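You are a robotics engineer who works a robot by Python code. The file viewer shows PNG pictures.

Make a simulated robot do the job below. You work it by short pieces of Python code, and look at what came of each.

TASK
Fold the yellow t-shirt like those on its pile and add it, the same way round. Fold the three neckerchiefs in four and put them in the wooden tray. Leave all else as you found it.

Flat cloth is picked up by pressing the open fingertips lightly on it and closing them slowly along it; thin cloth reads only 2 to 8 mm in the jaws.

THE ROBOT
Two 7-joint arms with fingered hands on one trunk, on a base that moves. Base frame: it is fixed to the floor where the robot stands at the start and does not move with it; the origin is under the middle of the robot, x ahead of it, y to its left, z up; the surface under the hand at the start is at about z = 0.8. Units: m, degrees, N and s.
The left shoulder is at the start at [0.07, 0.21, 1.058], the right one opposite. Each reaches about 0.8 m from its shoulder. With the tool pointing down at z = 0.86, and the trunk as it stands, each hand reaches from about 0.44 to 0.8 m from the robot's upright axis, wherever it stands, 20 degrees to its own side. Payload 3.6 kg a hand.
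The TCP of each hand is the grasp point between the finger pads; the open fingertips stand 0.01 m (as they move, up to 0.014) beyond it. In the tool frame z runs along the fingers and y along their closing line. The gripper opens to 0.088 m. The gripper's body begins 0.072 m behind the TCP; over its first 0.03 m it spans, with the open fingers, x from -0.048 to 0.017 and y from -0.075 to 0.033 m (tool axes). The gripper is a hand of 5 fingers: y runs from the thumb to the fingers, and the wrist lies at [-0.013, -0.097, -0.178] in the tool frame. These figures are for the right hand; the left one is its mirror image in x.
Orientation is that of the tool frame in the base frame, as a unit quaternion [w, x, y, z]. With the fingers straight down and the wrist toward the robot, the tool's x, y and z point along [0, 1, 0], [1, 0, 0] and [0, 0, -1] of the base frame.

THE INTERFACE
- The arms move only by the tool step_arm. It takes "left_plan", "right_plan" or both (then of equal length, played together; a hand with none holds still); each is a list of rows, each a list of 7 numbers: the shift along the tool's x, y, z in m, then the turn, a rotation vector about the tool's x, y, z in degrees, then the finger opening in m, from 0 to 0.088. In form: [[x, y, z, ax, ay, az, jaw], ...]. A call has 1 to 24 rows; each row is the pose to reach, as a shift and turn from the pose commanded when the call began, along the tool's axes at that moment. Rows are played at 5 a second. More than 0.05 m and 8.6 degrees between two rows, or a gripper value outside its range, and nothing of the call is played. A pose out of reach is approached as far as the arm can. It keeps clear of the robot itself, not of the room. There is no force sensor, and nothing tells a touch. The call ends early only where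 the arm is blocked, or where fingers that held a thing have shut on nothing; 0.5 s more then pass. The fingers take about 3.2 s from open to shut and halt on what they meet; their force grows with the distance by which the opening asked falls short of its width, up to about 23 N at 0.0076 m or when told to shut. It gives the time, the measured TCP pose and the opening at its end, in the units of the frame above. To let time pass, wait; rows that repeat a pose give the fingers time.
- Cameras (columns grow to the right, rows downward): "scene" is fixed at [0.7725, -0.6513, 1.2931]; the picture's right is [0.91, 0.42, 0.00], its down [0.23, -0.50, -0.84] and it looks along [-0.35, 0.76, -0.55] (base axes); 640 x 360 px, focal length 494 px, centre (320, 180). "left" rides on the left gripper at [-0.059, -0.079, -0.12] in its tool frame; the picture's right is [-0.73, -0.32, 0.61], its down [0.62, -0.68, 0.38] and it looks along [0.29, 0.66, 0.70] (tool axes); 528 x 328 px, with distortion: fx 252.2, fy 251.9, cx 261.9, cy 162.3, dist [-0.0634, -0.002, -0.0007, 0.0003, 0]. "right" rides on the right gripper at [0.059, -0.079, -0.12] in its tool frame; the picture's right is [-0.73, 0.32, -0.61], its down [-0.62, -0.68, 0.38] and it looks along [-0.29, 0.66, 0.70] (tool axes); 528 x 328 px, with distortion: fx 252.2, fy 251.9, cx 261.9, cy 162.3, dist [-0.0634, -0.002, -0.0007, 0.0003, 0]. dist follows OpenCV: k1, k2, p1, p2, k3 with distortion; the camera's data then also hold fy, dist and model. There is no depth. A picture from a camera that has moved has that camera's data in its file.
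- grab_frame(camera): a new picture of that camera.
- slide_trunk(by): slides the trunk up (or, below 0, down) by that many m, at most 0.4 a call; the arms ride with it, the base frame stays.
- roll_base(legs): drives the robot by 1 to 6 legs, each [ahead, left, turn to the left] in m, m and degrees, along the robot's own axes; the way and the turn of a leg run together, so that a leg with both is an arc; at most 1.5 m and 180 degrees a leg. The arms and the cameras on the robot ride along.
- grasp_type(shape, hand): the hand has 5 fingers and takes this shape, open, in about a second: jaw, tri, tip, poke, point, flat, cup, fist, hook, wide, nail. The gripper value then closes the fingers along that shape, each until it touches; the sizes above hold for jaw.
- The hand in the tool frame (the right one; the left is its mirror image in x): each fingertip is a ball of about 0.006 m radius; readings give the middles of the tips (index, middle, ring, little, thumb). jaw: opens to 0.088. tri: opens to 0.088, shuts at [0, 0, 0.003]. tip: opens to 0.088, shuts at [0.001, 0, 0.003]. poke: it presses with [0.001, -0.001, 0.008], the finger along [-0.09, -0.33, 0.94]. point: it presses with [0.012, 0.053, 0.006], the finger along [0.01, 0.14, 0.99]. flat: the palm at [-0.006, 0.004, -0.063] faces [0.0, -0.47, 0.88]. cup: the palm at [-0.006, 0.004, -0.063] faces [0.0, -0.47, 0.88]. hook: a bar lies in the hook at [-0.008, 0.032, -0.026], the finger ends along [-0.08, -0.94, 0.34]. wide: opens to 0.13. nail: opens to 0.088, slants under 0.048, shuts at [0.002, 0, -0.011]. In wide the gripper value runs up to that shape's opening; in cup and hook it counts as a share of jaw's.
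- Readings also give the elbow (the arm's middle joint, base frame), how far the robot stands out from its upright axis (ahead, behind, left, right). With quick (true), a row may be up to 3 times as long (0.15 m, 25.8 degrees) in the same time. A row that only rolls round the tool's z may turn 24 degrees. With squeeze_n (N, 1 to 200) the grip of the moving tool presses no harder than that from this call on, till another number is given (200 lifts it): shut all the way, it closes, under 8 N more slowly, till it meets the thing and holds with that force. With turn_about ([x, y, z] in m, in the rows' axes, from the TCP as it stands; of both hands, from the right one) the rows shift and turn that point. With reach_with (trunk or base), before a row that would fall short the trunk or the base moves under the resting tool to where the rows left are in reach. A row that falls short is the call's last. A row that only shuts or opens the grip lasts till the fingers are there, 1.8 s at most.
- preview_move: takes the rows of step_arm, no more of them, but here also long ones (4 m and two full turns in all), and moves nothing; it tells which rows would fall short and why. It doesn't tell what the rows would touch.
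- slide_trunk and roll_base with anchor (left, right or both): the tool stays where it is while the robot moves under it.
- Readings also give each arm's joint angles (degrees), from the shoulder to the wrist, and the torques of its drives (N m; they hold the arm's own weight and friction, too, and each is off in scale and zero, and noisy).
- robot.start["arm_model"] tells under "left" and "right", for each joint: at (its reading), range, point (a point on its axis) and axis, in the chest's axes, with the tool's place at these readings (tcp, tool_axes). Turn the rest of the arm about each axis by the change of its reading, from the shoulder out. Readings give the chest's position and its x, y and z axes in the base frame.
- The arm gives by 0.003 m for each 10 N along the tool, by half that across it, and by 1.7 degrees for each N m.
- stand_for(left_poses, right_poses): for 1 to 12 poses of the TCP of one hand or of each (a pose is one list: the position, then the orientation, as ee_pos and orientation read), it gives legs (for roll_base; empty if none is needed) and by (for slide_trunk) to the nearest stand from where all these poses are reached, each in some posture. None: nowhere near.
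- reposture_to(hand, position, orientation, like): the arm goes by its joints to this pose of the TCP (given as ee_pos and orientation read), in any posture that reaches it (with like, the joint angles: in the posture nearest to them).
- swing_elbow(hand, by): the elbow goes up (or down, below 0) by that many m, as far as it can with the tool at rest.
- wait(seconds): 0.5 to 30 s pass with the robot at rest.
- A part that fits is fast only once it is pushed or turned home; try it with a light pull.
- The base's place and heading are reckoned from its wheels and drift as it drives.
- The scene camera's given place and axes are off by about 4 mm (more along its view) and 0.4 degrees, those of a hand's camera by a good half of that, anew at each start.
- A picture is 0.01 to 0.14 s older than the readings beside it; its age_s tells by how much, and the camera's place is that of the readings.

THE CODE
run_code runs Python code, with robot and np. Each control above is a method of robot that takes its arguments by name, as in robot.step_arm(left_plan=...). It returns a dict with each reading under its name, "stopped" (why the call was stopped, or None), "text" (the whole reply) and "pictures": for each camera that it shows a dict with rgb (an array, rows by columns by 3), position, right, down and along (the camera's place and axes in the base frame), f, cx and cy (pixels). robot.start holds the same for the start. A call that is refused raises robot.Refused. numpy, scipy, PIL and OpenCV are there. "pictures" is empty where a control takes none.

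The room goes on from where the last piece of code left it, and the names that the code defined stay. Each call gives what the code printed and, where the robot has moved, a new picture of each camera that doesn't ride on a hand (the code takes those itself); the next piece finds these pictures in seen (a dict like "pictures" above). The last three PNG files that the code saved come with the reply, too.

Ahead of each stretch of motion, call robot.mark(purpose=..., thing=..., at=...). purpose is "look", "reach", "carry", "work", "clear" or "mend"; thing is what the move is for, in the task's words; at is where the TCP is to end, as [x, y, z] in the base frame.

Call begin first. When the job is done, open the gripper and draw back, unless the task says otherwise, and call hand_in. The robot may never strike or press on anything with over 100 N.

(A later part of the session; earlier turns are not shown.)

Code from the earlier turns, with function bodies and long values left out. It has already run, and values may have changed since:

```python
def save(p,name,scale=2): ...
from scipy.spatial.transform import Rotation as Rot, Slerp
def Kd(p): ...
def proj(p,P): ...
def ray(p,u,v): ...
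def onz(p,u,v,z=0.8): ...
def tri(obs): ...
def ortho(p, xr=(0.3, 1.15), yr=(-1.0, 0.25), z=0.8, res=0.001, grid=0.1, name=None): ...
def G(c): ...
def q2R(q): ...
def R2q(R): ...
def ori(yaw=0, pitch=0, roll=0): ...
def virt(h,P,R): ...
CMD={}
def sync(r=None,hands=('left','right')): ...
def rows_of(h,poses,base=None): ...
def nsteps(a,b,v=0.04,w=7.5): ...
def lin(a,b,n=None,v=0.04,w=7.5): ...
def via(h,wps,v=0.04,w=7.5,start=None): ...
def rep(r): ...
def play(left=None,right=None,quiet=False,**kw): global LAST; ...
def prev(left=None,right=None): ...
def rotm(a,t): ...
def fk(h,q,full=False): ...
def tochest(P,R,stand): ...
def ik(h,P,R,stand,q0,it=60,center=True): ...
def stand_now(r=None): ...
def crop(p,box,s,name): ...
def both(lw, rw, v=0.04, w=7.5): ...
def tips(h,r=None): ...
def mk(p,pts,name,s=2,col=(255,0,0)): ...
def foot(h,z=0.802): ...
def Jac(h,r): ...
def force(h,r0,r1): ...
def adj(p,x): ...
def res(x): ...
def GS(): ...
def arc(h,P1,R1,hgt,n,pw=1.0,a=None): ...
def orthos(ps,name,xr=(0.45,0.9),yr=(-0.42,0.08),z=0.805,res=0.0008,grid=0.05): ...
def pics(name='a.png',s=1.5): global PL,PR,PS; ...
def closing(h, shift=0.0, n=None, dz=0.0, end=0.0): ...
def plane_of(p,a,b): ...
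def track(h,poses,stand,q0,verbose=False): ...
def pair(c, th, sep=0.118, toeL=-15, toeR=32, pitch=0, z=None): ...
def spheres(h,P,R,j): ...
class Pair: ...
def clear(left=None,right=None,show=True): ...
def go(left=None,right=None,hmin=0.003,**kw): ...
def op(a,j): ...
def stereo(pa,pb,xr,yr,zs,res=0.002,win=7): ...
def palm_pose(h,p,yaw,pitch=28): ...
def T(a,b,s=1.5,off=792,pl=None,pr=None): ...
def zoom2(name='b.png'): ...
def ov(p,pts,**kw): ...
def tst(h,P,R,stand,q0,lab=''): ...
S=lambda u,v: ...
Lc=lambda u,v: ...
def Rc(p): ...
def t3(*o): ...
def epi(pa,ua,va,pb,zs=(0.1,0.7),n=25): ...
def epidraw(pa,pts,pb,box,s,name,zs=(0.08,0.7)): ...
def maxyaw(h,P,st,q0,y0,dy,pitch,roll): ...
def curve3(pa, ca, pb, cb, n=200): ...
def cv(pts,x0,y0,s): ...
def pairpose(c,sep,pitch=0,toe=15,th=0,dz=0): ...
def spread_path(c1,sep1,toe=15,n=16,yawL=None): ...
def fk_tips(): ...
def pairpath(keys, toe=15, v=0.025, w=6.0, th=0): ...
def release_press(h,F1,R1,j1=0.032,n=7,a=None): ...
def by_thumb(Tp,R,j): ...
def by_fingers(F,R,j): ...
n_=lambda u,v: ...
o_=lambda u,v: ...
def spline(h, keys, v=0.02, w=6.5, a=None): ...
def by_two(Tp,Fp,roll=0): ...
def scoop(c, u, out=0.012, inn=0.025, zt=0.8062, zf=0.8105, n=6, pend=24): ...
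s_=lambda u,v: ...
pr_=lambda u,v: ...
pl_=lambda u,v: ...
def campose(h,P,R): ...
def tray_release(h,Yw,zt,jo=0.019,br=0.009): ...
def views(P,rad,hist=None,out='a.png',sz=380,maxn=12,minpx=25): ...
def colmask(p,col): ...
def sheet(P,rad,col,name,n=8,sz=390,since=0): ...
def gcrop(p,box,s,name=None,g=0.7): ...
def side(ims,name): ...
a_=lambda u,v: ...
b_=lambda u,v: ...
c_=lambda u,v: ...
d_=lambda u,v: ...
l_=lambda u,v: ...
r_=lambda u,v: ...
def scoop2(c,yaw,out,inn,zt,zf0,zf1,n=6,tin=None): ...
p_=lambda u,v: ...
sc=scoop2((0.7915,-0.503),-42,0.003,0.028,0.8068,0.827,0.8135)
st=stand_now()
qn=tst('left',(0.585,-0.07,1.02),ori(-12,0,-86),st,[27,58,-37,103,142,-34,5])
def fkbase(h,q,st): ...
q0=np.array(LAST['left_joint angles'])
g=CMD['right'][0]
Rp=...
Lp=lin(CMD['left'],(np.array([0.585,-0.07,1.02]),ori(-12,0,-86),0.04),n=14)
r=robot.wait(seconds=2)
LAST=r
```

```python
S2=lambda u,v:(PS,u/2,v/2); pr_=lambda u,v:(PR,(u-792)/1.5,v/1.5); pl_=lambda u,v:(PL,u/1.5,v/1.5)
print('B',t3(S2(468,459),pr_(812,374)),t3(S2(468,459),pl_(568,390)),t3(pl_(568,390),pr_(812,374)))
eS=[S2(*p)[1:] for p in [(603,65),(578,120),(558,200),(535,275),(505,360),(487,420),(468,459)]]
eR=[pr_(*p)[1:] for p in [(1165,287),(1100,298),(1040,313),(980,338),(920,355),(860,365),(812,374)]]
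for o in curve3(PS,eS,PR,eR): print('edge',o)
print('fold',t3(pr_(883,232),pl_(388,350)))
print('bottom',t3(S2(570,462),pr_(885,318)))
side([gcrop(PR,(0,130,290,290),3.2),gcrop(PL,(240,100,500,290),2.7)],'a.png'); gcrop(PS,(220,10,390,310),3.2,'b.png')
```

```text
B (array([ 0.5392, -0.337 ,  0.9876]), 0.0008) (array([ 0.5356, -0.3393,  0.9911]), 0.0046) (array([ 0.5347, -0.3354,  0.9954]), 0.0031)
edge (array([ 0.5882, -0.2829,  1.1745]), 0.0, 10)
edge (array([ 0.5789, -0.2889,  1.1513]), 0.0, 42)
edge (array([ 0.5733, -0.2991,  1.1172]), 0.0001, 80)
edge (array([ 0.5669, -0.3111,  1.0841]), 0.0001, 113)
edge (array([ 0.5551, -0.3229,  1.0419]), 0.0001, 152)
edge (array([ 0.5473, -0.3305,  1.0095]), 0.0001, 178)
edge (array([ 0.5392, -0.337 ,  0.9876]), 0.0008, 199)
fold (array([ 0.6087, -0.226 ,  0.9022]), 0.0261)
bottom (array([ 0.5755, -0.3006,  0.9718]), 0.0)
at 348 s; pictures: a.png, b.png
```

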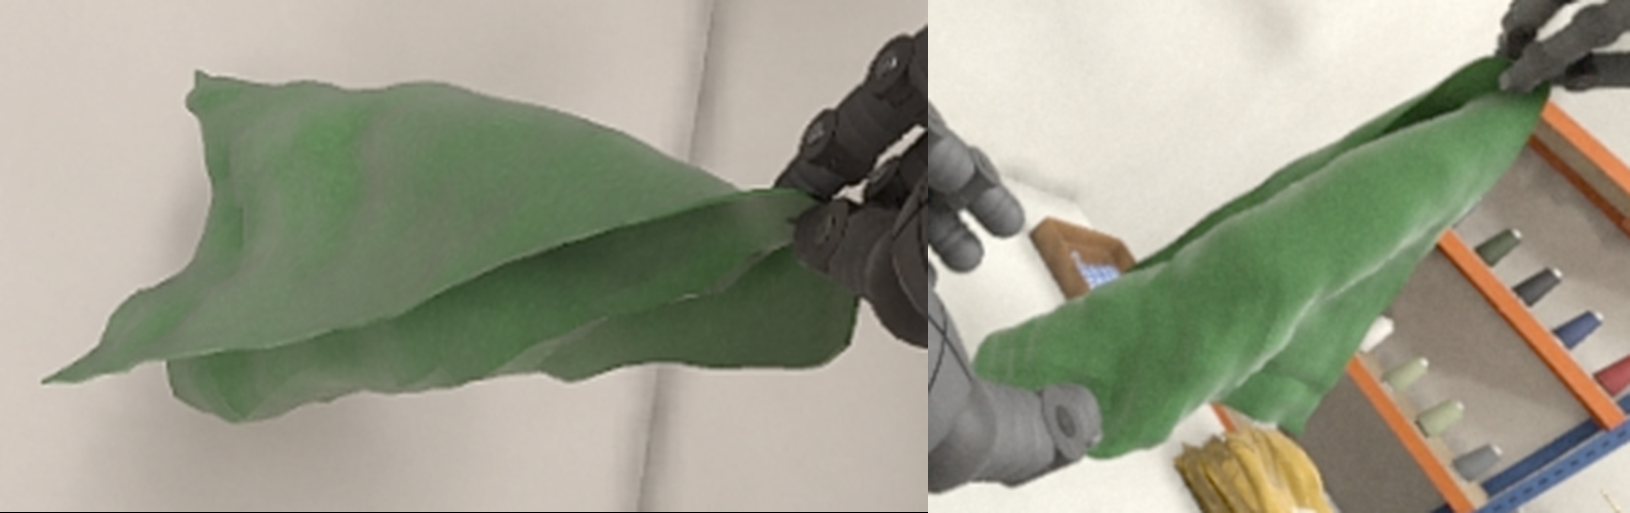

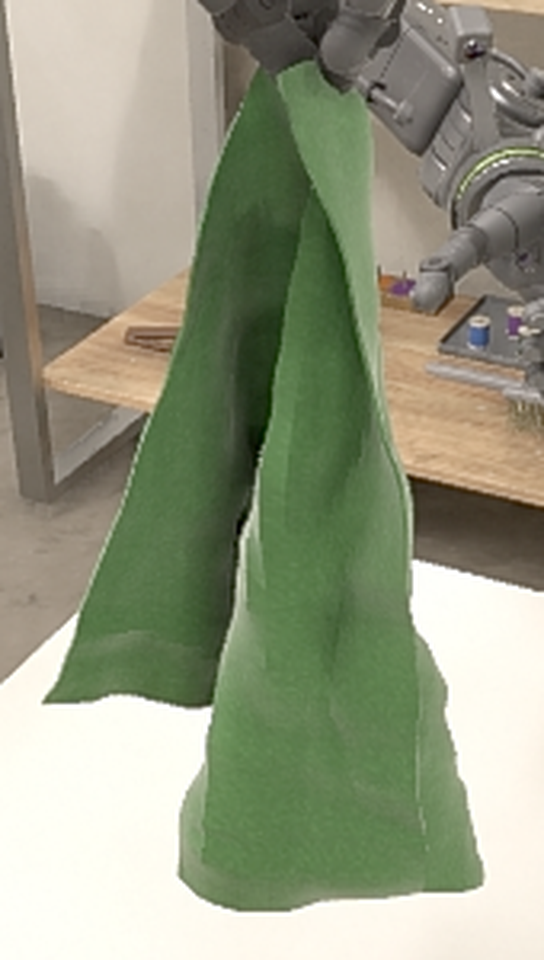

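```python
st=stand_now(); P0,R0_,_=CMD['right']; Bw=np.array([0.537,-0.337,0.989]); Ew=np.array([0.553,-0.325,1.033])
for Pn,yw in [((0.66,-0.24,1.18),-5),((0.66,-0.24,1.15),-10),((0.68,-0.26,1.15),-20)]:
    Rz=Rot.from_euler('z',yw-60,degrees=True); En=np.array(Pn)+Rz.apply(Ew-P0); az=225+yw-60
    Rp=via('right',[(Pn,ori(yw,0,-25),0)],w=6.5); o=track('right',Rp,st,LAST['right_joint angles'])
    Rl=ori(az-90,0,-75); Pl=En+Rl.apply([0,0,0.015])
    Lp=via('left',[(Pl-Rl.apply([0,0,0.06]),Rl,0.04),(Pl,Rl,0.04)],w=7); o2=track('left',Lp,st,LAST['left_joint angles'])
    print(Pn,yw,'R',o[-1][0].round(),round(max(x[1] for x in o),4),'L',Pl.round(3),az-90,o2[-1][0].round(),round(max(x[1] for x in o2),4),round(min(x[3] for x in o2)))
    n=max(len(Lp),len(Rp)); prev(Lp,Rp); clear(Lp,Rp)
```

```text
(0.66, -0.24, 1.18) -5 R [ 136.   -5. -125.   68.  104.  -81.   55.] 0.0 L [ 0.622 -0.217  1.029] 70 [ 10. -17. -36. 116. -63. -72. 116.] 0.0001 3
left hand would fall short: row 12, 13, 14 (row 12: the arm would meet the robot's body; short by 0.006 m and 4.0 degrees; the last pose is in reach with the trunk moved by -0.1 m; with reach_with the robot looks for a place from which the rows are in reach)
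left fingertips at the last pose, as now bent (base frame): [[0.635, -0.195, 1.033], [0.632, -0.194, 1.019], [0.626, -0.191, 1.007], [0.614, -0.185, 0.997], [0.615, -0.244, 1.028]]
right fingertips at the last pose, as now bent (base frame): [[0.668, -0.237, 1.173], [0.666, -0.251, 1.181], [0.659, -0.261, 1.189], [0.662, -0.269, 1.204], [0.662, -0.24, 1.18]]
clear: hands 0.134 (row 7) poles 0.121 (row 0) wall 0.270
(0.66, -0.24, 1.15) -10 R [ 134.   -7. -129.   68.  105.  -81.   61.] 0.0 L [ 0.624 -0.214  0.999] 65 [  7. -12. -34. 117. -56. -67. 117.] 0.0 5
every row is in reach
left fingertips at the last pose, as now bent (base frame): [[0.639, -0.193, 1.003], [0.636, -0.191, 0.989], [0.63, -0.188, 0.977], [0.619, -0.181, 0.967], [0.615, -0.24, 0.998]]
right fingertips at the last pose, as now bent (base frame): [[0.669, -0.237, 1.143], [0.665, -0.252, 1.151], [0.658, -0.261, 1.159], [0.659, -0.269, 1.174], [0.662, -0.241, 1.15]]
clear: hands 0.130 (row 7) poles 0.120 (row 0) wall 0.269
(0.68, -0.26, 1.15) -20 R [ 134.  -14. -142.   57.  117.  -81.   59.] 0.0001 L [ 0.649 -0.228  0.999] 55 [ 13.  -7. -32. 115. -41. -62. 113.] 0.0 10
every row is in reach
left fingertips at the last pose, as now bent (base frame): [[0.668, -0.21, 1.003], [0.665, -0.208, 0.989], [0.66, -0.204, 0.977], [0.65, -0.195, 0.967], [0.636, -0.252, 0.998]]
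right fingertips at the last pose, as now bent (base frame): [[0.689, -0.259, 1.143], [0.683, -0.273, 1.151], [0.674, -0.28, 1.159], [0.674, -0.289, 1.174], [0.682, -0.261, 1.15]]
clear: hands 0.120 (row 7) poles 0.120 (row 0) wall 0.245
at 349 s; pictures: scene
```

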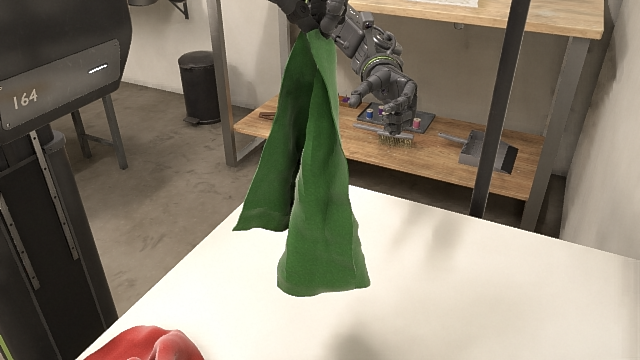

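```python
for Pn,yw,rl,psi in [((0.66,-0.19,1.16),-20,-15,40),((0.65,-0.19,1.16),-25,-10,35),((0.66,-0.22,1.15),-25,-15,35),((0.66,-0.22,1.15),-20,-25,40)]:
    Rz=Rot.from_euler('z',yw-60,degrees=True); En=np.array(Pn)+Rz.apply(Ew-P0); az=225+yw-60
    Rp=via('right',[(Pn,ori(yw,0,rl),0)],w=6.5); o=track('right',Rp,st,LAST['right_joint angles'])
    Rl=ori(psi,0,-75); Pl=En+Rl.apply([0,0,0.015])
    Lp=via('left',[(Pl-Rl.apply([0,0,0.06]),Rl,0.04),(Pl,Rl,0.04)],w=7); o2=track('left',Lp,st,LAST['left_joint angles'])
    print(Pn,yw,'R',o[-1][0].round(),round(max(x[1] for x in o),4),'L',Pl.round(3),az-90,o2[-1][0].round(),round(max(x[1] for x in o2),4),round(min(x[3] for x in o2)))
    print(prev(Lp,Rp)['text'][:0]); clear(Lp,Rp)
```

```text
(0.66, -0.19, 1.16) -20 R [ 135.  -17. -134.   56.  118.  -81.   68.] 0.0001 L [ 0.627 -0.161  1.009] 55 [  9.   9. -20. 129.  -6. -58.  97.] 0.0 5
every row is in reach
left fingertips at the last pose, as now bent (base frame): [[0.65, -0.148, 1.013], [0.647, -0.145, 0.999], [0.643, -0.14, 0.986], [0.636, -0.129, 0.976], [0.608, -0.18, 1.008]]
right fingertips at the last pose, as now bent (base frame): [[0.67, -0.188, 1.154], [0.663, -0.203, 1.159], [0.653, -0.212, 1.165], [0.653, -0.222, 1.178], [0.662, -0.191, 1.16]]

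clear: hands 0.123 (row 8) poles 0.116 (row 0) wall 0.270
(0.65, -0.19, 1.16) -25 R [ 136.  -13. -131.   61.  117.  -81.   77.] 0.0001 L [ 0.619 -0.158  1.009] 50 [ 10.  14. -19. 130.   3. -56.  95.] 0.0 5
every row is in reach
left fingertips at the last pose, as now bent (base frame): [[0.643, -0.147, 1.013], [0.641, -0.144, 0.999], [0.638, -0.139, 0.987], [0.632, -0.127, 0.977], [0.599, -0.176, 1.008]]
right fingertips at the last pose, as now bent (base frame): [[0.66, -0.188, 1.154], [0.652, -0.203, 1.158], [0.641, -0.212, 1.163], [0.639, -0.223, 1.175], [0.652, -0.191, 1.16]]

clear: hands 0.125 (row 8) poles 0.117 (row 0) wall 0.282
(0.66, -0.22, 1.15) -25 R [ 136.  -13. -135.   61.  117.  -81.   73.] 0.0001 L [ 0.629 -0.188  0.999] 50 [ 11.  10. -23. 125.  -3. -55.  96.] 0.0 9
every row is in reach
left fingertips at the last pose, as now bent (base frame): [[0.653, -0.177, 1.003], [0.651, -0.174, 0.989], [0.648, -0.169, 0.977], [0.642, -0.157, 0.967], [0.609, -0.206, 0.998]]
right fingertips at the last pose, as now bent (base frame): [[0.67, -0.219, 1.144], [0.662, -0.233, 1.149], [0.652, -0.241, 1.155], [0.65, -0.251, 1.168], [0.662, -0.221, 1.15]]

clear: hands 0.122 (row 7) poles 0.118 (row 0) wall 0.270
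(0.66, -0.22, 1.15) -20 R [ 137.  -22. -146.   55.  126.  -81.   60.] 0.0002 L [ 0.627 -0.191  0.999] 55 [  9.   6. -24. 126. -12. -57.  99.] 0.0 7
right hand would fall short: row 13 (row 13: the arm would meet the robot's body; short by 0.005 m and 4.0 degrees; the last pose is in reach with the trunk moved by 0.05 m; with reach_with the robot looks for a place from which the rows are in reach)
left fingertips at the last pose, as now bent (base frame): [[0.65, -0.178, 1.003], [0.647, -0.175, 0.989], [0.643, -0.17, 0.977], [0.636, -0.159, 0.967], [0.608, -0.21, 0.998]]
right fingertips at the last pose, as now bent (base frame): [[0.669, -0.219, 1.143], [0.663, -0.233, 1.151], [0.654, -0.241, 1.159], [0.654, -0.249, 1.174], [0.662, -0.221, 1.15]]

clear: hands 0.116 (row 8) poles 0.119 (row 0) wall 0.265
at 349 s; pictures: scene
```

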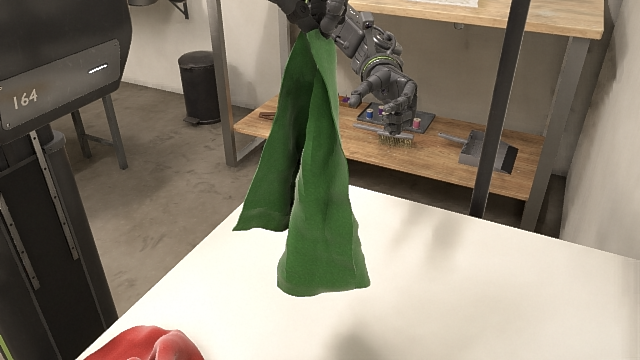

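```python
robot.mark(purpose='reach',thing='green neckerchief, second corner',at=[0.628,-0.198,1.0])
Pn=np.array([0.66,-0.23,1.15]); Rl=ori(38,0,-75)
Rp=spline('right',[(P0,(60,0,-25),0),(Pn,(-22,0,-17),0)],w=6)
Lp=lin(CMD['left'],(np.array([0.628,-0.198,1.0])-Rl.apply([0,0,0.09]),Rl,0.04),n=len(Rp))
r=go(Lp,Rp); r=robot.wait(seconds=2); LAST=r; pics('c.png'); save(PS,'a.png',2)
```

```text
clear: hands 0.155 (row 12) poles 0.113 (row 0) wall 0.269
left [ 0.574  -0.1301  1.0228] err [-0.5 -0.6 -0.5] ang 0.1 jaw 0.0395 elbow [0.256, 0.181, 0.94] q [18.2, 43.2, -36.8, 141.6, -6.6, -63.6, 132.1]
right [ 0.6601 -0.2305  1.1493] err [ 0.1 -0.5 -0.7] ang 0.3 jaw 0.0003 elbow [0.375, -0.363, 1.358] q [136.3, -10.3, -133.2, 64.6, 113.8, -81.2, 71.2]
t 352.8 stopped None base [0.0859, -0.2282, -0.9] chest [0.0893, -0.2241, 1.1566]
at 355 s; pictures: scene, c.png, a.png
```

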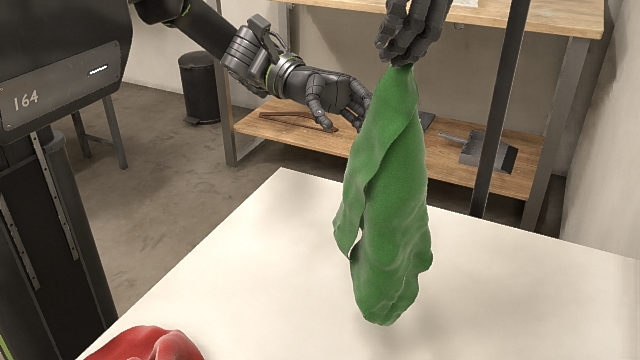

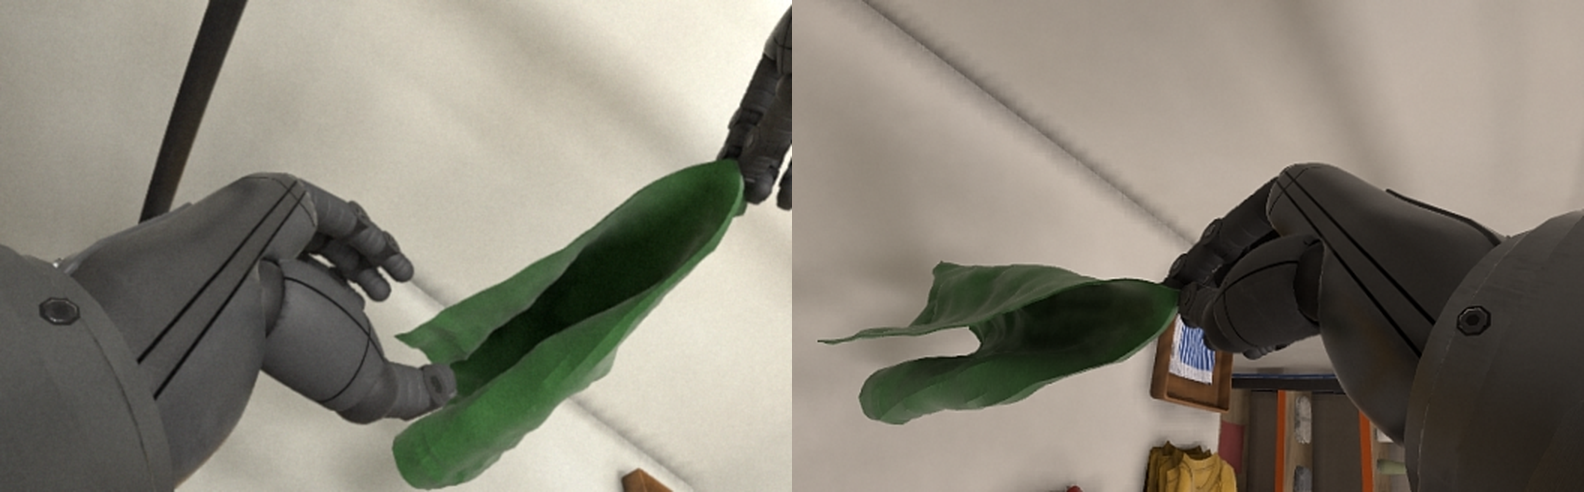

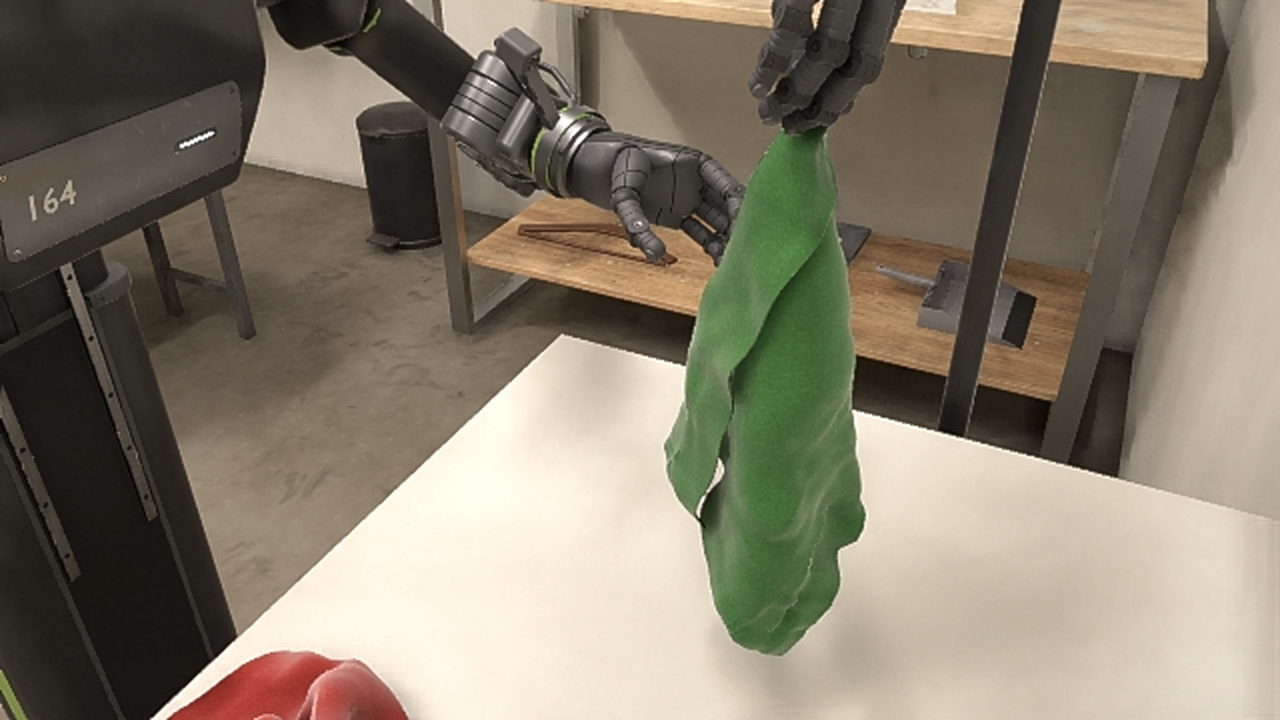

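```python
pics('c.png')
side([gcrop(PL,(240,90,528,328),2.7),gcrop(PR,(0,150,290,310),2.7)],'a.png')
B=t3(pl_(396,337),pr_(817,342)); print('B',B,np.linalg.norm(B[0]-LAST['right_ee_pos']))
eL=[pl_(*p)[1:] for p in [(396,337),(430,330),(480,338),(520,315),(560,275),(600,237),(650,203),(700,172)]]
print(tips('left').round(3))
```

```text
B (array([ 0.6328, -0.1494,  0.9656]), 0.0001) 0.20262638031608812
[[ 0.596 -0.117  1.027]
 [ 0.595 -0.115  1.013]
 [ 0.591 -0.109  1.001]
 [ 0.585 -0.098  0.991]
 [ 0.554 -0.148  1.022]]
at 357 s; pictures: c.png, a.png
```

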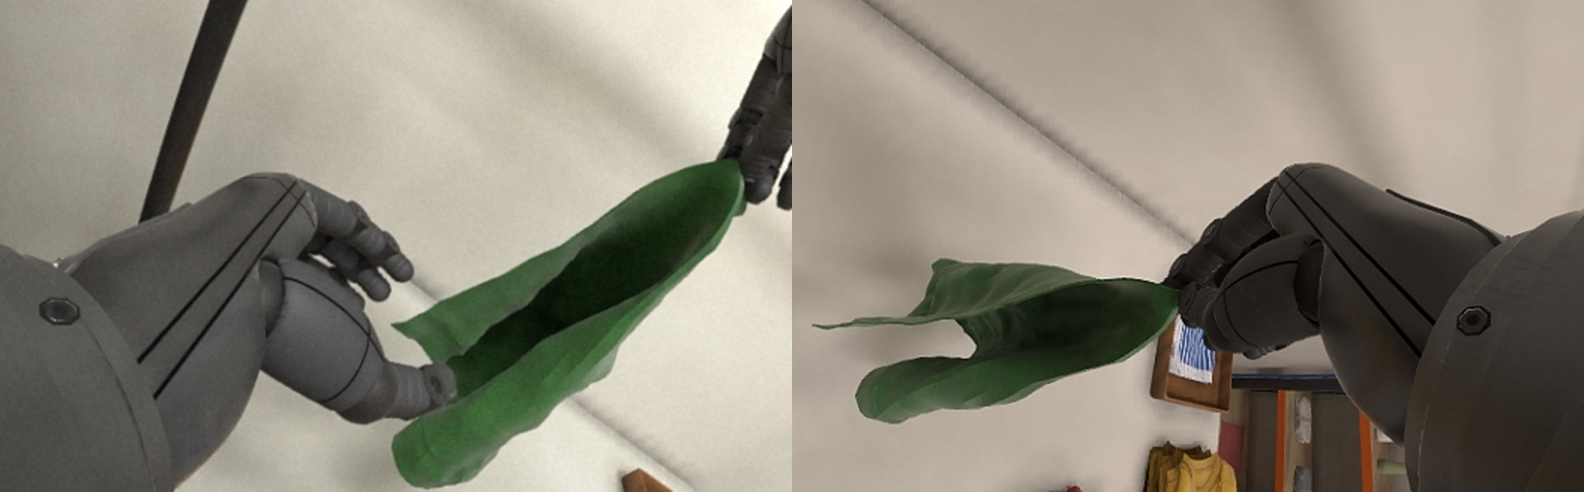

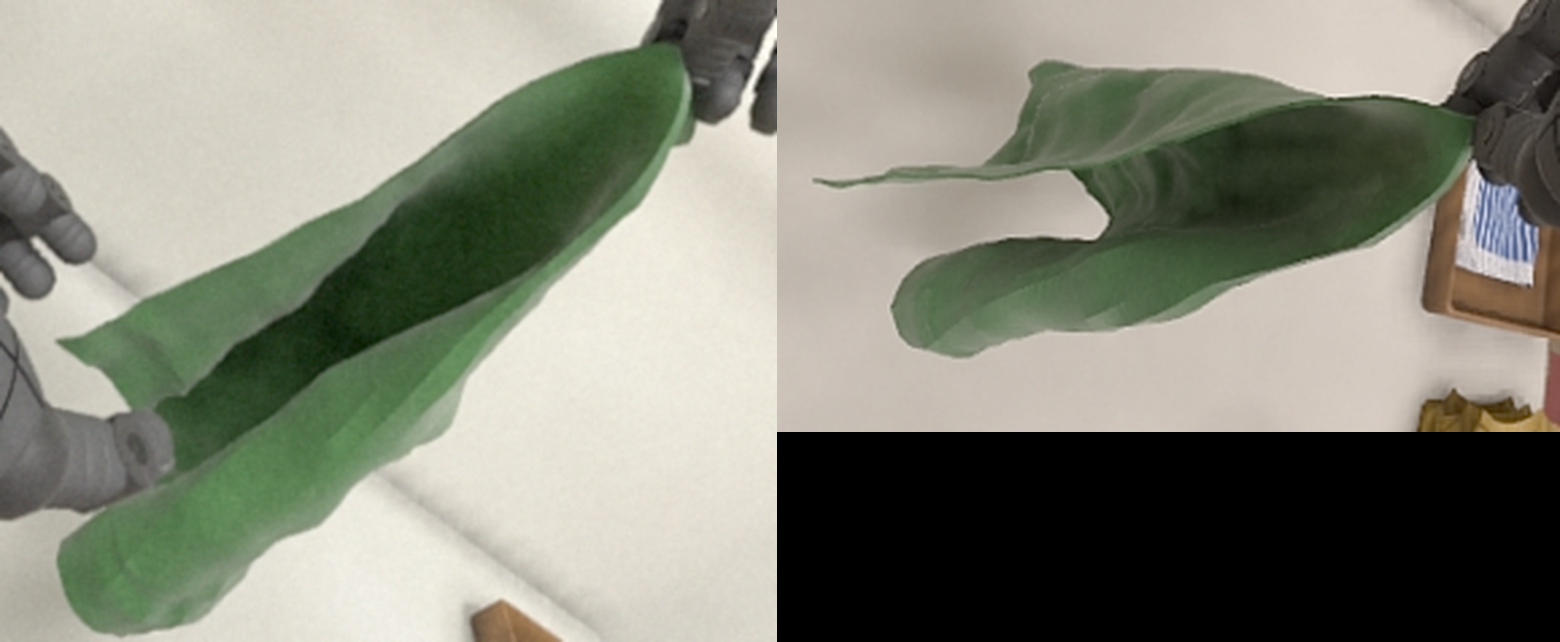

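```python
l_=lambda u,v:(PL,)+cv([(u,v)],240,90,2.7)[0]; r_=lambda u,v:(PR,)+cv([(u-777,v)],0,150,2.7)[0]
print('B',t3(l_(57,342),r_(814,181)))
eL=[l_(*p)[1:] for p in [(57,342),(100,325),(140,300),(200,277),(260,245),(350,203),(420,155),(500,100),(600,55)]]
eR=[r_(*p)[1:] for p in [(814,181),(840,186),(900,180),(980,175),(1070,168),(1150,145),(1230,115),(1320,97),(1400,100)]]
for o in curve3(PL,eL,PR,eR): print('edge',o)
print('bottom edge',t3(l_(110,375),r_(900,170)),t3(l_(130,408),r_(985,163)))
dL=[l_(*p)[1:] for p in [(60,545),(160,487),(260,425),(330,370),(420,320),(520,275)]]
dR=[r_(*p)[1:] for p in [(893,310),(905,275),(960,248),(1030,237),(1100,240),(1200,240)]]
for o in curve3(PL,dL,PR,dR): print('D',o)
```

```text
B (array([ 0.6409, -0.1439,  0.9651]), 0.0)
edge (array([ 0.6409, -0.1439,  0.9651]), 0.0, 0)
edge (array([ 0.6412, -0.1511,  0.9814]), 0.0, 29)
edge (array([ 0.6429, -0.1558,  0.9977]), 0.0, 42)
edge (array([ 0.6465, -0.1662,  1.0159]), 0.0001, 63)
edge (array([ 0.6485, -0.1735,  1.0365]), 0.0001, 79)
edge (array([ 0.6539, -0.1863,  1.0632]), 0.0001, 106)
edge (array([ 0.661 , -0.194 ,  1.0862]), 0.0001, 131)
edge (array([ 0.6686, -0.2024,  1.1122]), 0.0001, 160)
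edge (array([ 0.6717, -0.2156,  1.139 ]), 0.0001, 196)
bottom edge (array([ 0.651 , -0.1677,  0.9588]), 0.0019) (array([ 0.6642, -0.1924,  0.9408]), 0.0022)
D (array([ 0.6164, -0.1905,  0.9076]), 0.0, 32)
D (array([ 0.6366, -0.2092,  0.9401]), 0.0, 101)
D (array([ 0.6402, -0.2171,  0.9862]), 0.0001, 142)
D (array([ 0.6401, -0.2173,  1.0194]), 0.0, 164)
D (array([ 0.6419, -0.2247,  1.0505]), 0.0, 193)
D (array([ 0.6364, -0.2214,  1.0783]), 0.0078, 199)
at 357 s; pictures: none, as the robot has not moved
```

```python
Rl=ori(25,0,-69); Pg=np.array([0.648,-0.174,0.998]); zt=Rl.apply([0,0,1])
Lp=via('left',[(Pg-zt*0.055,Rl,0.04,0.016),(Pg,Rl,0.036,0.011)],w=5)
r=go(Lp,None); pics('c.png'); side([gcrop(PL,(220,120,420,300),3.8),gcrop(PR,(0,130,200,310),3.8)],'a.png')
```

```text
clear: hands 0.123 (row 5) poles 0.155 (row 3) wall 0.269
left [ 0.6482 -0.1747  0.9977] err [ 0.2 -0.7 -0.3] ang 0.1 jaw 0.0357 elbow [0.318, 0.161, 0.962] q [34.2, 39.3, -44.3, 120.7, 12.6, -48.9, 118.0]
right [ 0.6604 -0.2305  1.1493] err [ 0.4 -0.5 -0.7] ang 0.3 jaw 0.0 elbow [0.375, -0.363, 1.36] q [136.3, -10.3, -133.2, 64.8, 113.7, -81.1, 71.3]
t 358.9 stopped None base [0.0859, -0.2282, -0.9] chest [0.0899, -0.2243, 1.1575]
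at 359 s; pictures: scene, c.png, a.png
```

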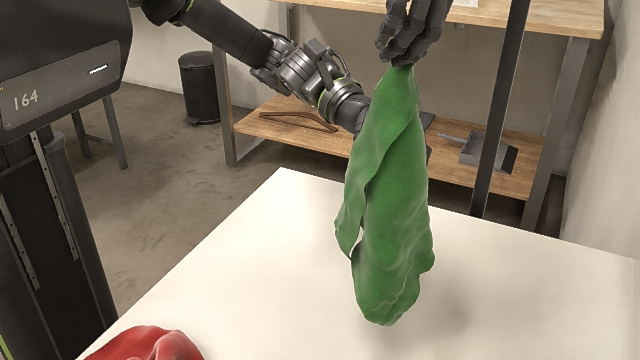

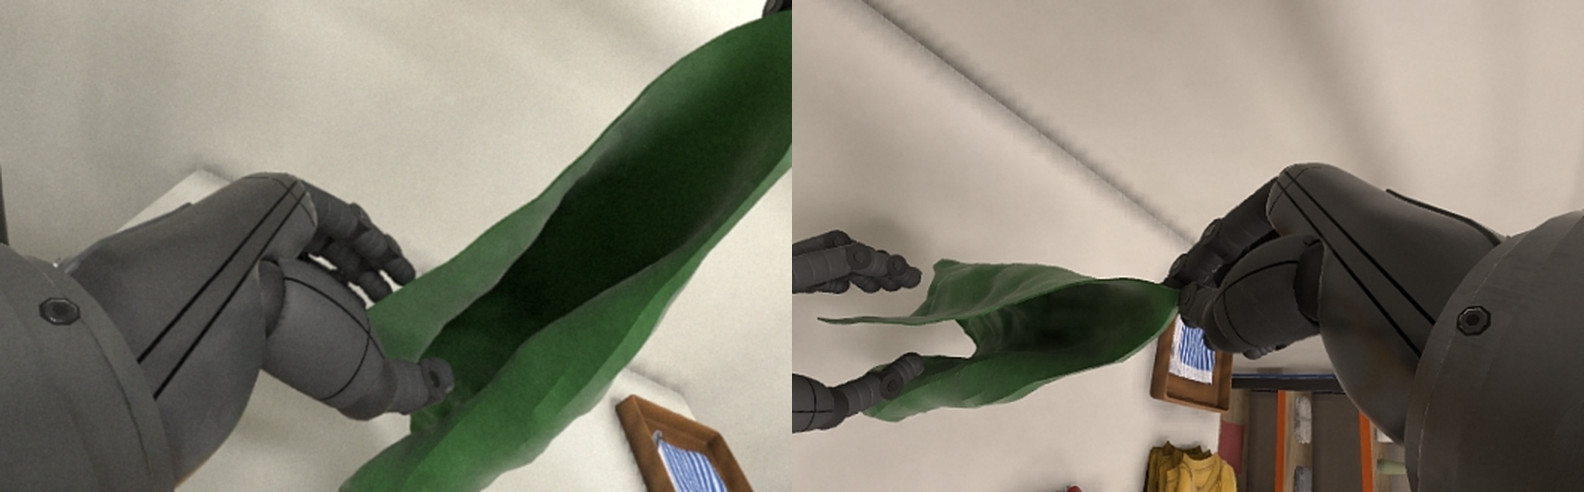

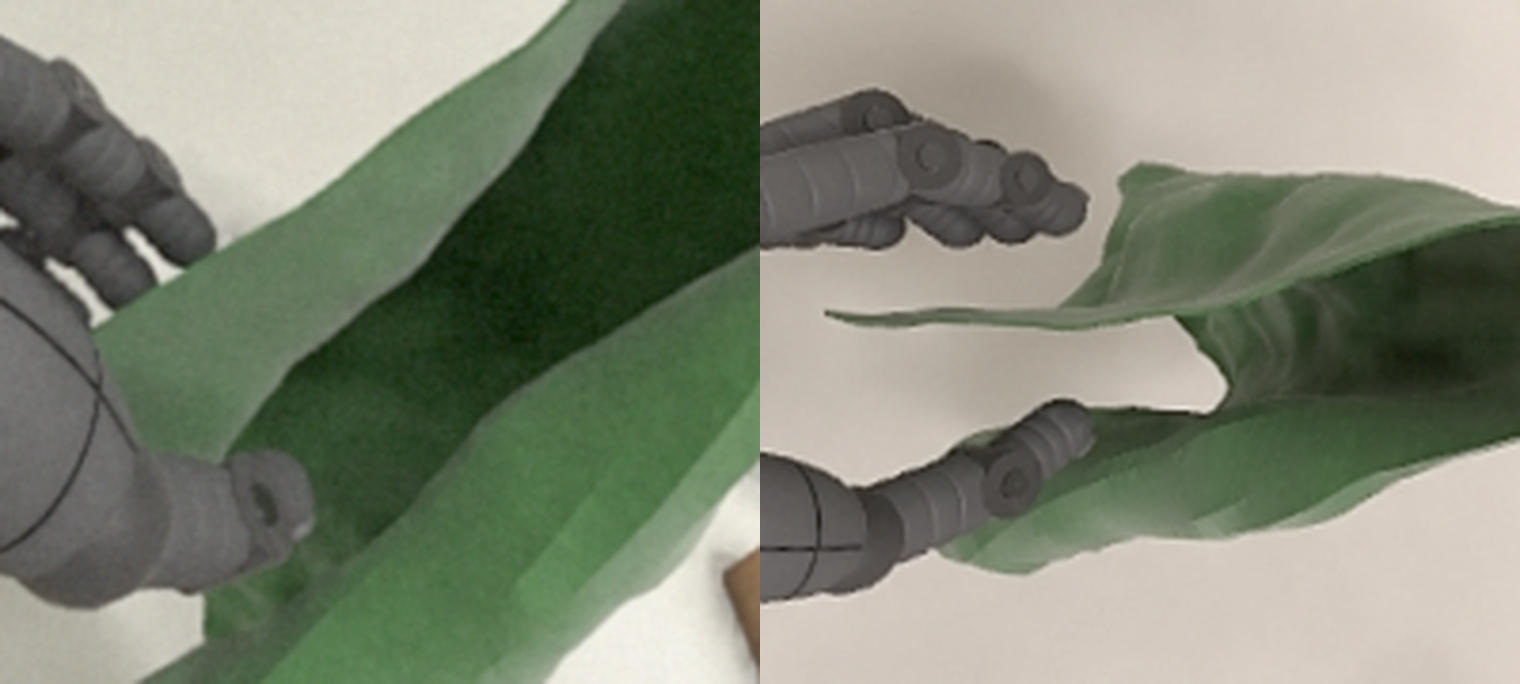

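```python
r=go(closing('left',0.0),None); pics('c.png'); side([gcrop(PL,(220,120,420,300),3.8),gcrop(PR,(0,130,200,310),3.8)],'a.png')
print(np.linalg.norm(np.array(r['left_ee_pos'])-r['right_ee_pos']))
```

```text
clear: hands 0.126 (row 0) poles 0.181 (row 0) wall 0.269
left [ 0.648  -0.1745  0.9979] err [ 0.  -0.5 -0.1] ang 0.2 jaw 0.0028 elbow [0.318, 0.161, 0.962] q [34.2, 39.3, -44.3, 120.7, 12.6, -49.0, 118.0]
right [ 0.6602 -0.2304  1.1493] err [ 0.2 -0.4 -0.7] ang 0.3 jaw 0.0 elbow [0.375, -0.363, 1.359] q [136.3, -10.3, -133.2, 64.8, 113.7, -81.1, 71.3]
t 362.7 stopped None base [0.0859, -0.2282, -0.9] chest [0.0897, -0.2241, 1.1575]
0.16185057923900054
at 363 s; pictures: scene, c.png, a.png
```

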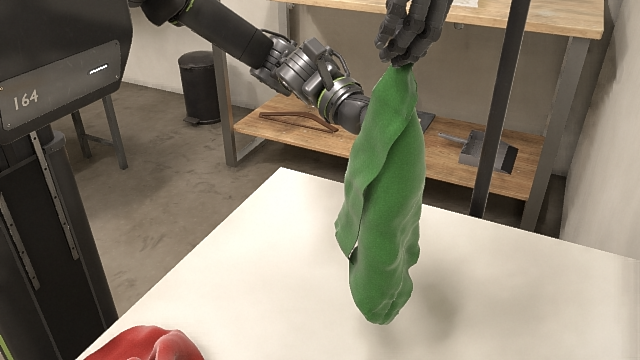

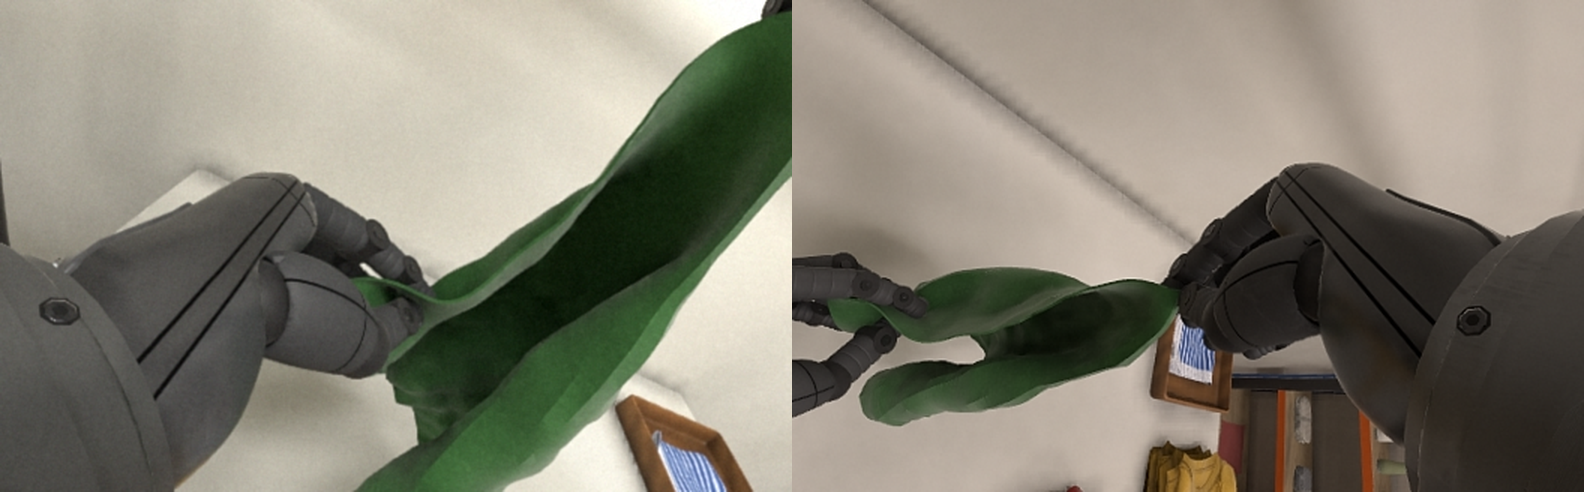

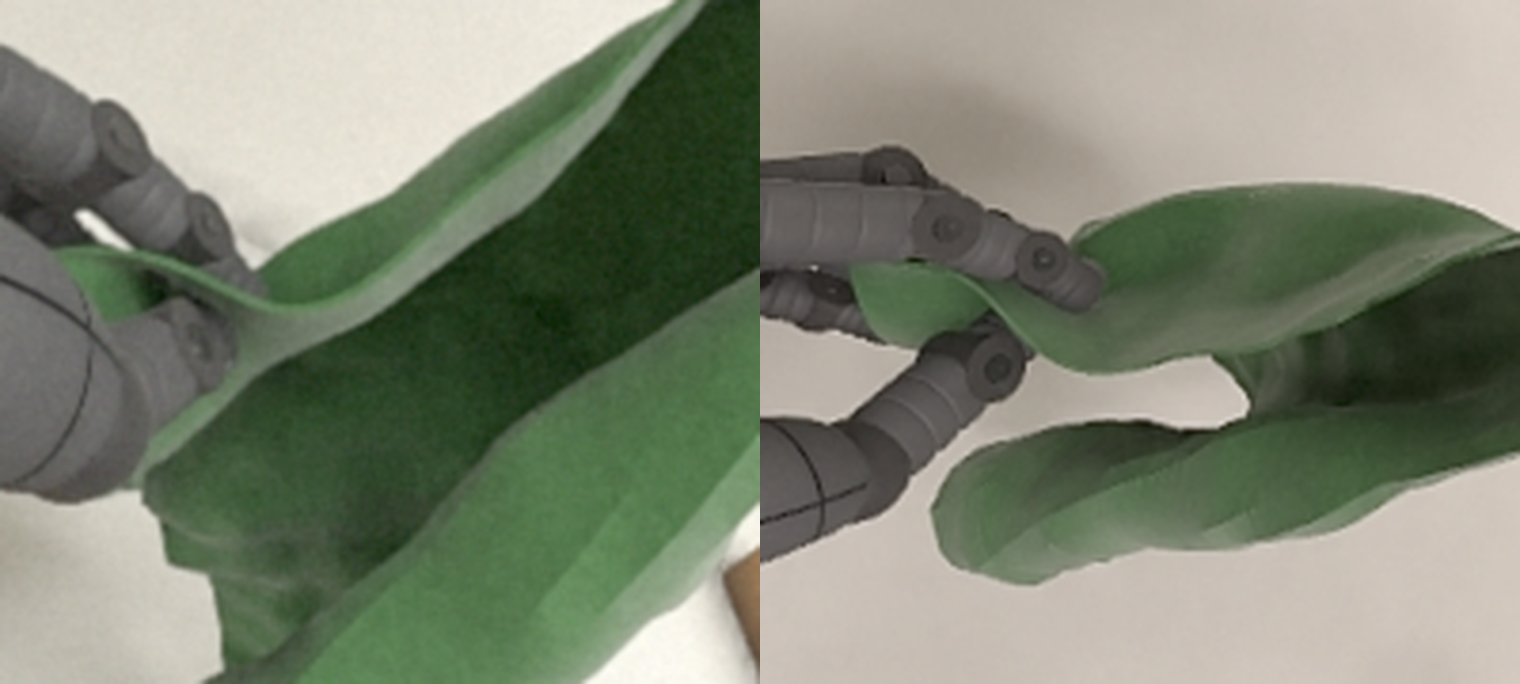

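```python
L,Rr=spread_path((0.57,-0.228,1.08),0.160,n=15)
robot.mark(purpose='work',thing='green neckerchief',at=[0.445,-0.04,1.08])
r=go(L,Rr); pics('c.png'); save(PS,'a.png',2)
```

```text
clear: hands 0.031 (row 11) poles 0.177 (row 2) wall 0.275
left [ 0.5703 -0.1488  1.0801] err [ 0.3 -0.8  0.1] ang 0.4 jaw 0.0014 elbow [0.399, 0.168, 1.216] q [103.3, 42.5, -85.0, 120.7, 71.8, -80.9, 66.1]
right [ 0.5703 -0.3089  1.0793] err [ 0.3 -0.9 -0.7] ang 0.4 jaw 0.0 elbow [0.343, -0.59, 1.346] q [138.6, 34.1, -126.0, 119.9, 86.0, -50.9, 70.7]
t 366.9 stopped None base [0.0859, -0.2282, -0.9] chest [0.0897, -0.2249, 1.1572]
at 367 s; pictures: scene, c.png, a.png
```

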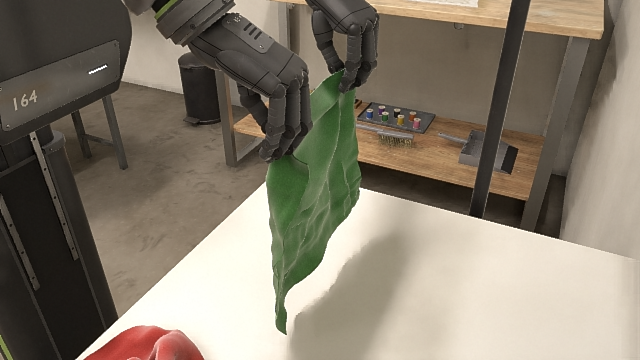

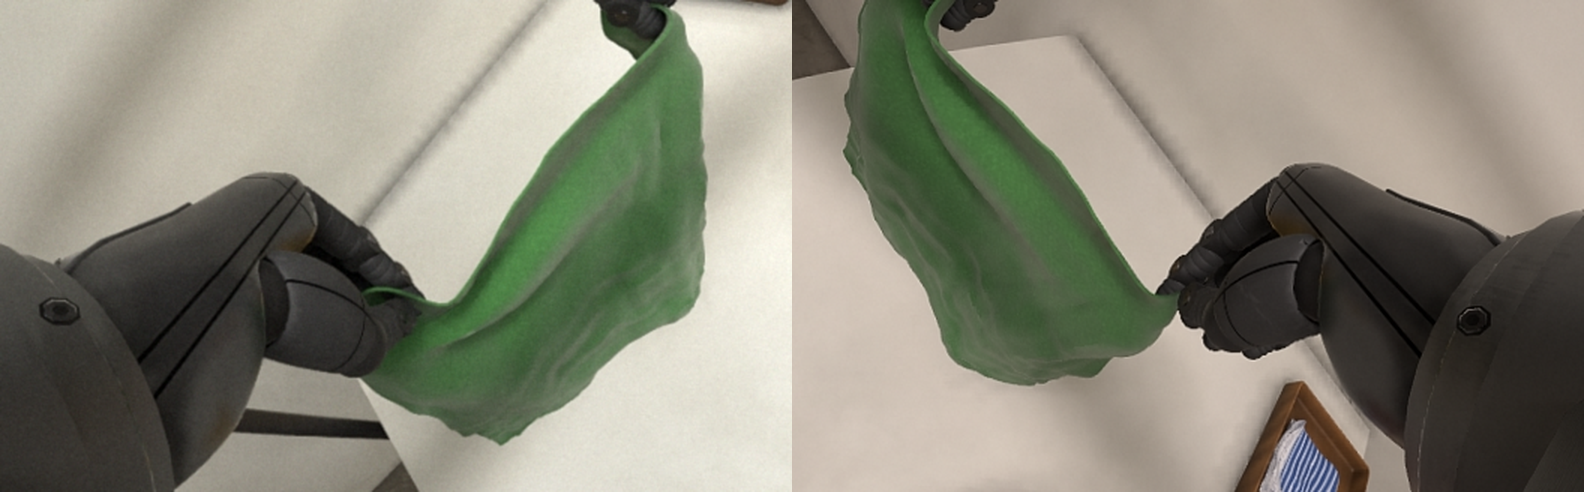

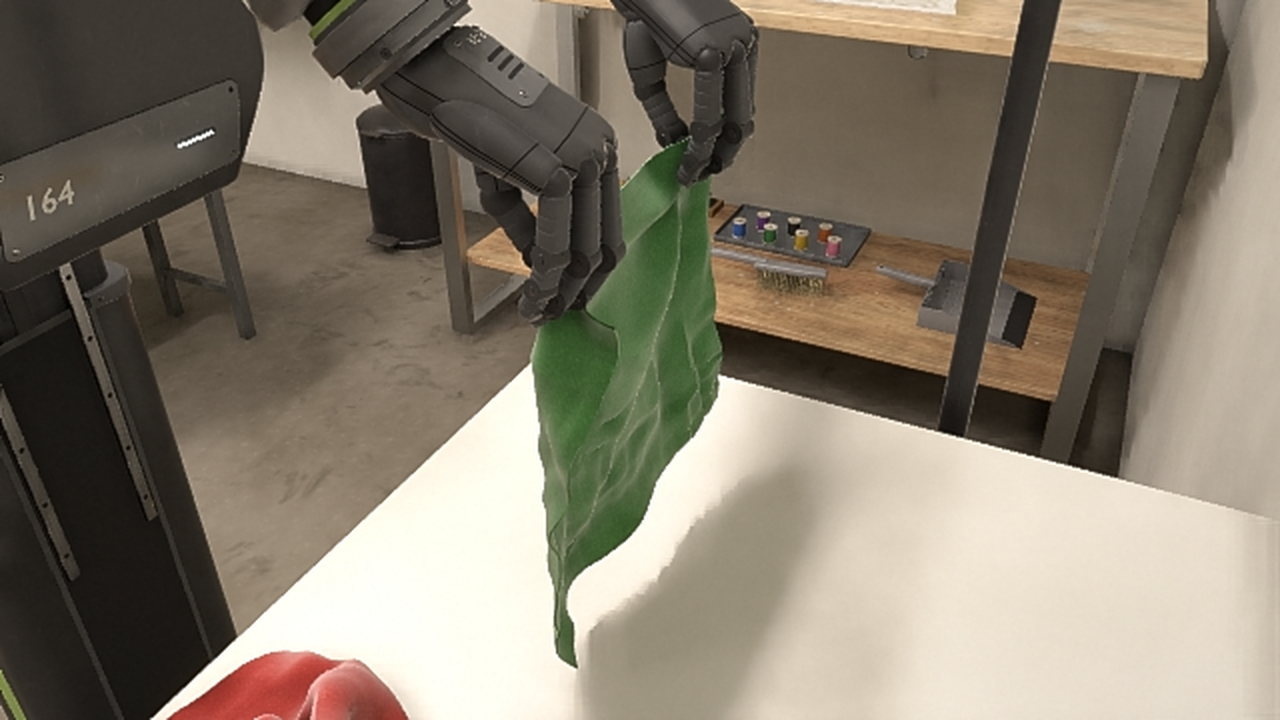

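```python
r=robot.roll_base(legs=[[-0.127,0.184,0.4]]); LAST=r; sync(); rep(r)
pics('c.png'); save(PS,'a.png',2)
```

```text
left [0.4451 0.0344 1.0795] err [0. 0. 0.] ang 0.0 jaw 0.0014 elbow [0.274, 0.3509, 1.216] q [103.2, 42.4, -85.0, 120.6, 71.8, -81.0, 66.1]
right [ 0.4452 -0.1257  1.0795] err [0. 0. 0.] ang 0.0 jaw 0.0 elbow [0.218, -0.407, 1.347] q [138.6, 34.1, -126.0, 119.9, 86.1, -51.0, 70.7]
t 371.1 stopped None base [-0.04, -0.0422, -0.4] chest [-0.0352, -0.0426, 1.1572]
at 372 s; pictures: scene, c.png, a.png
```

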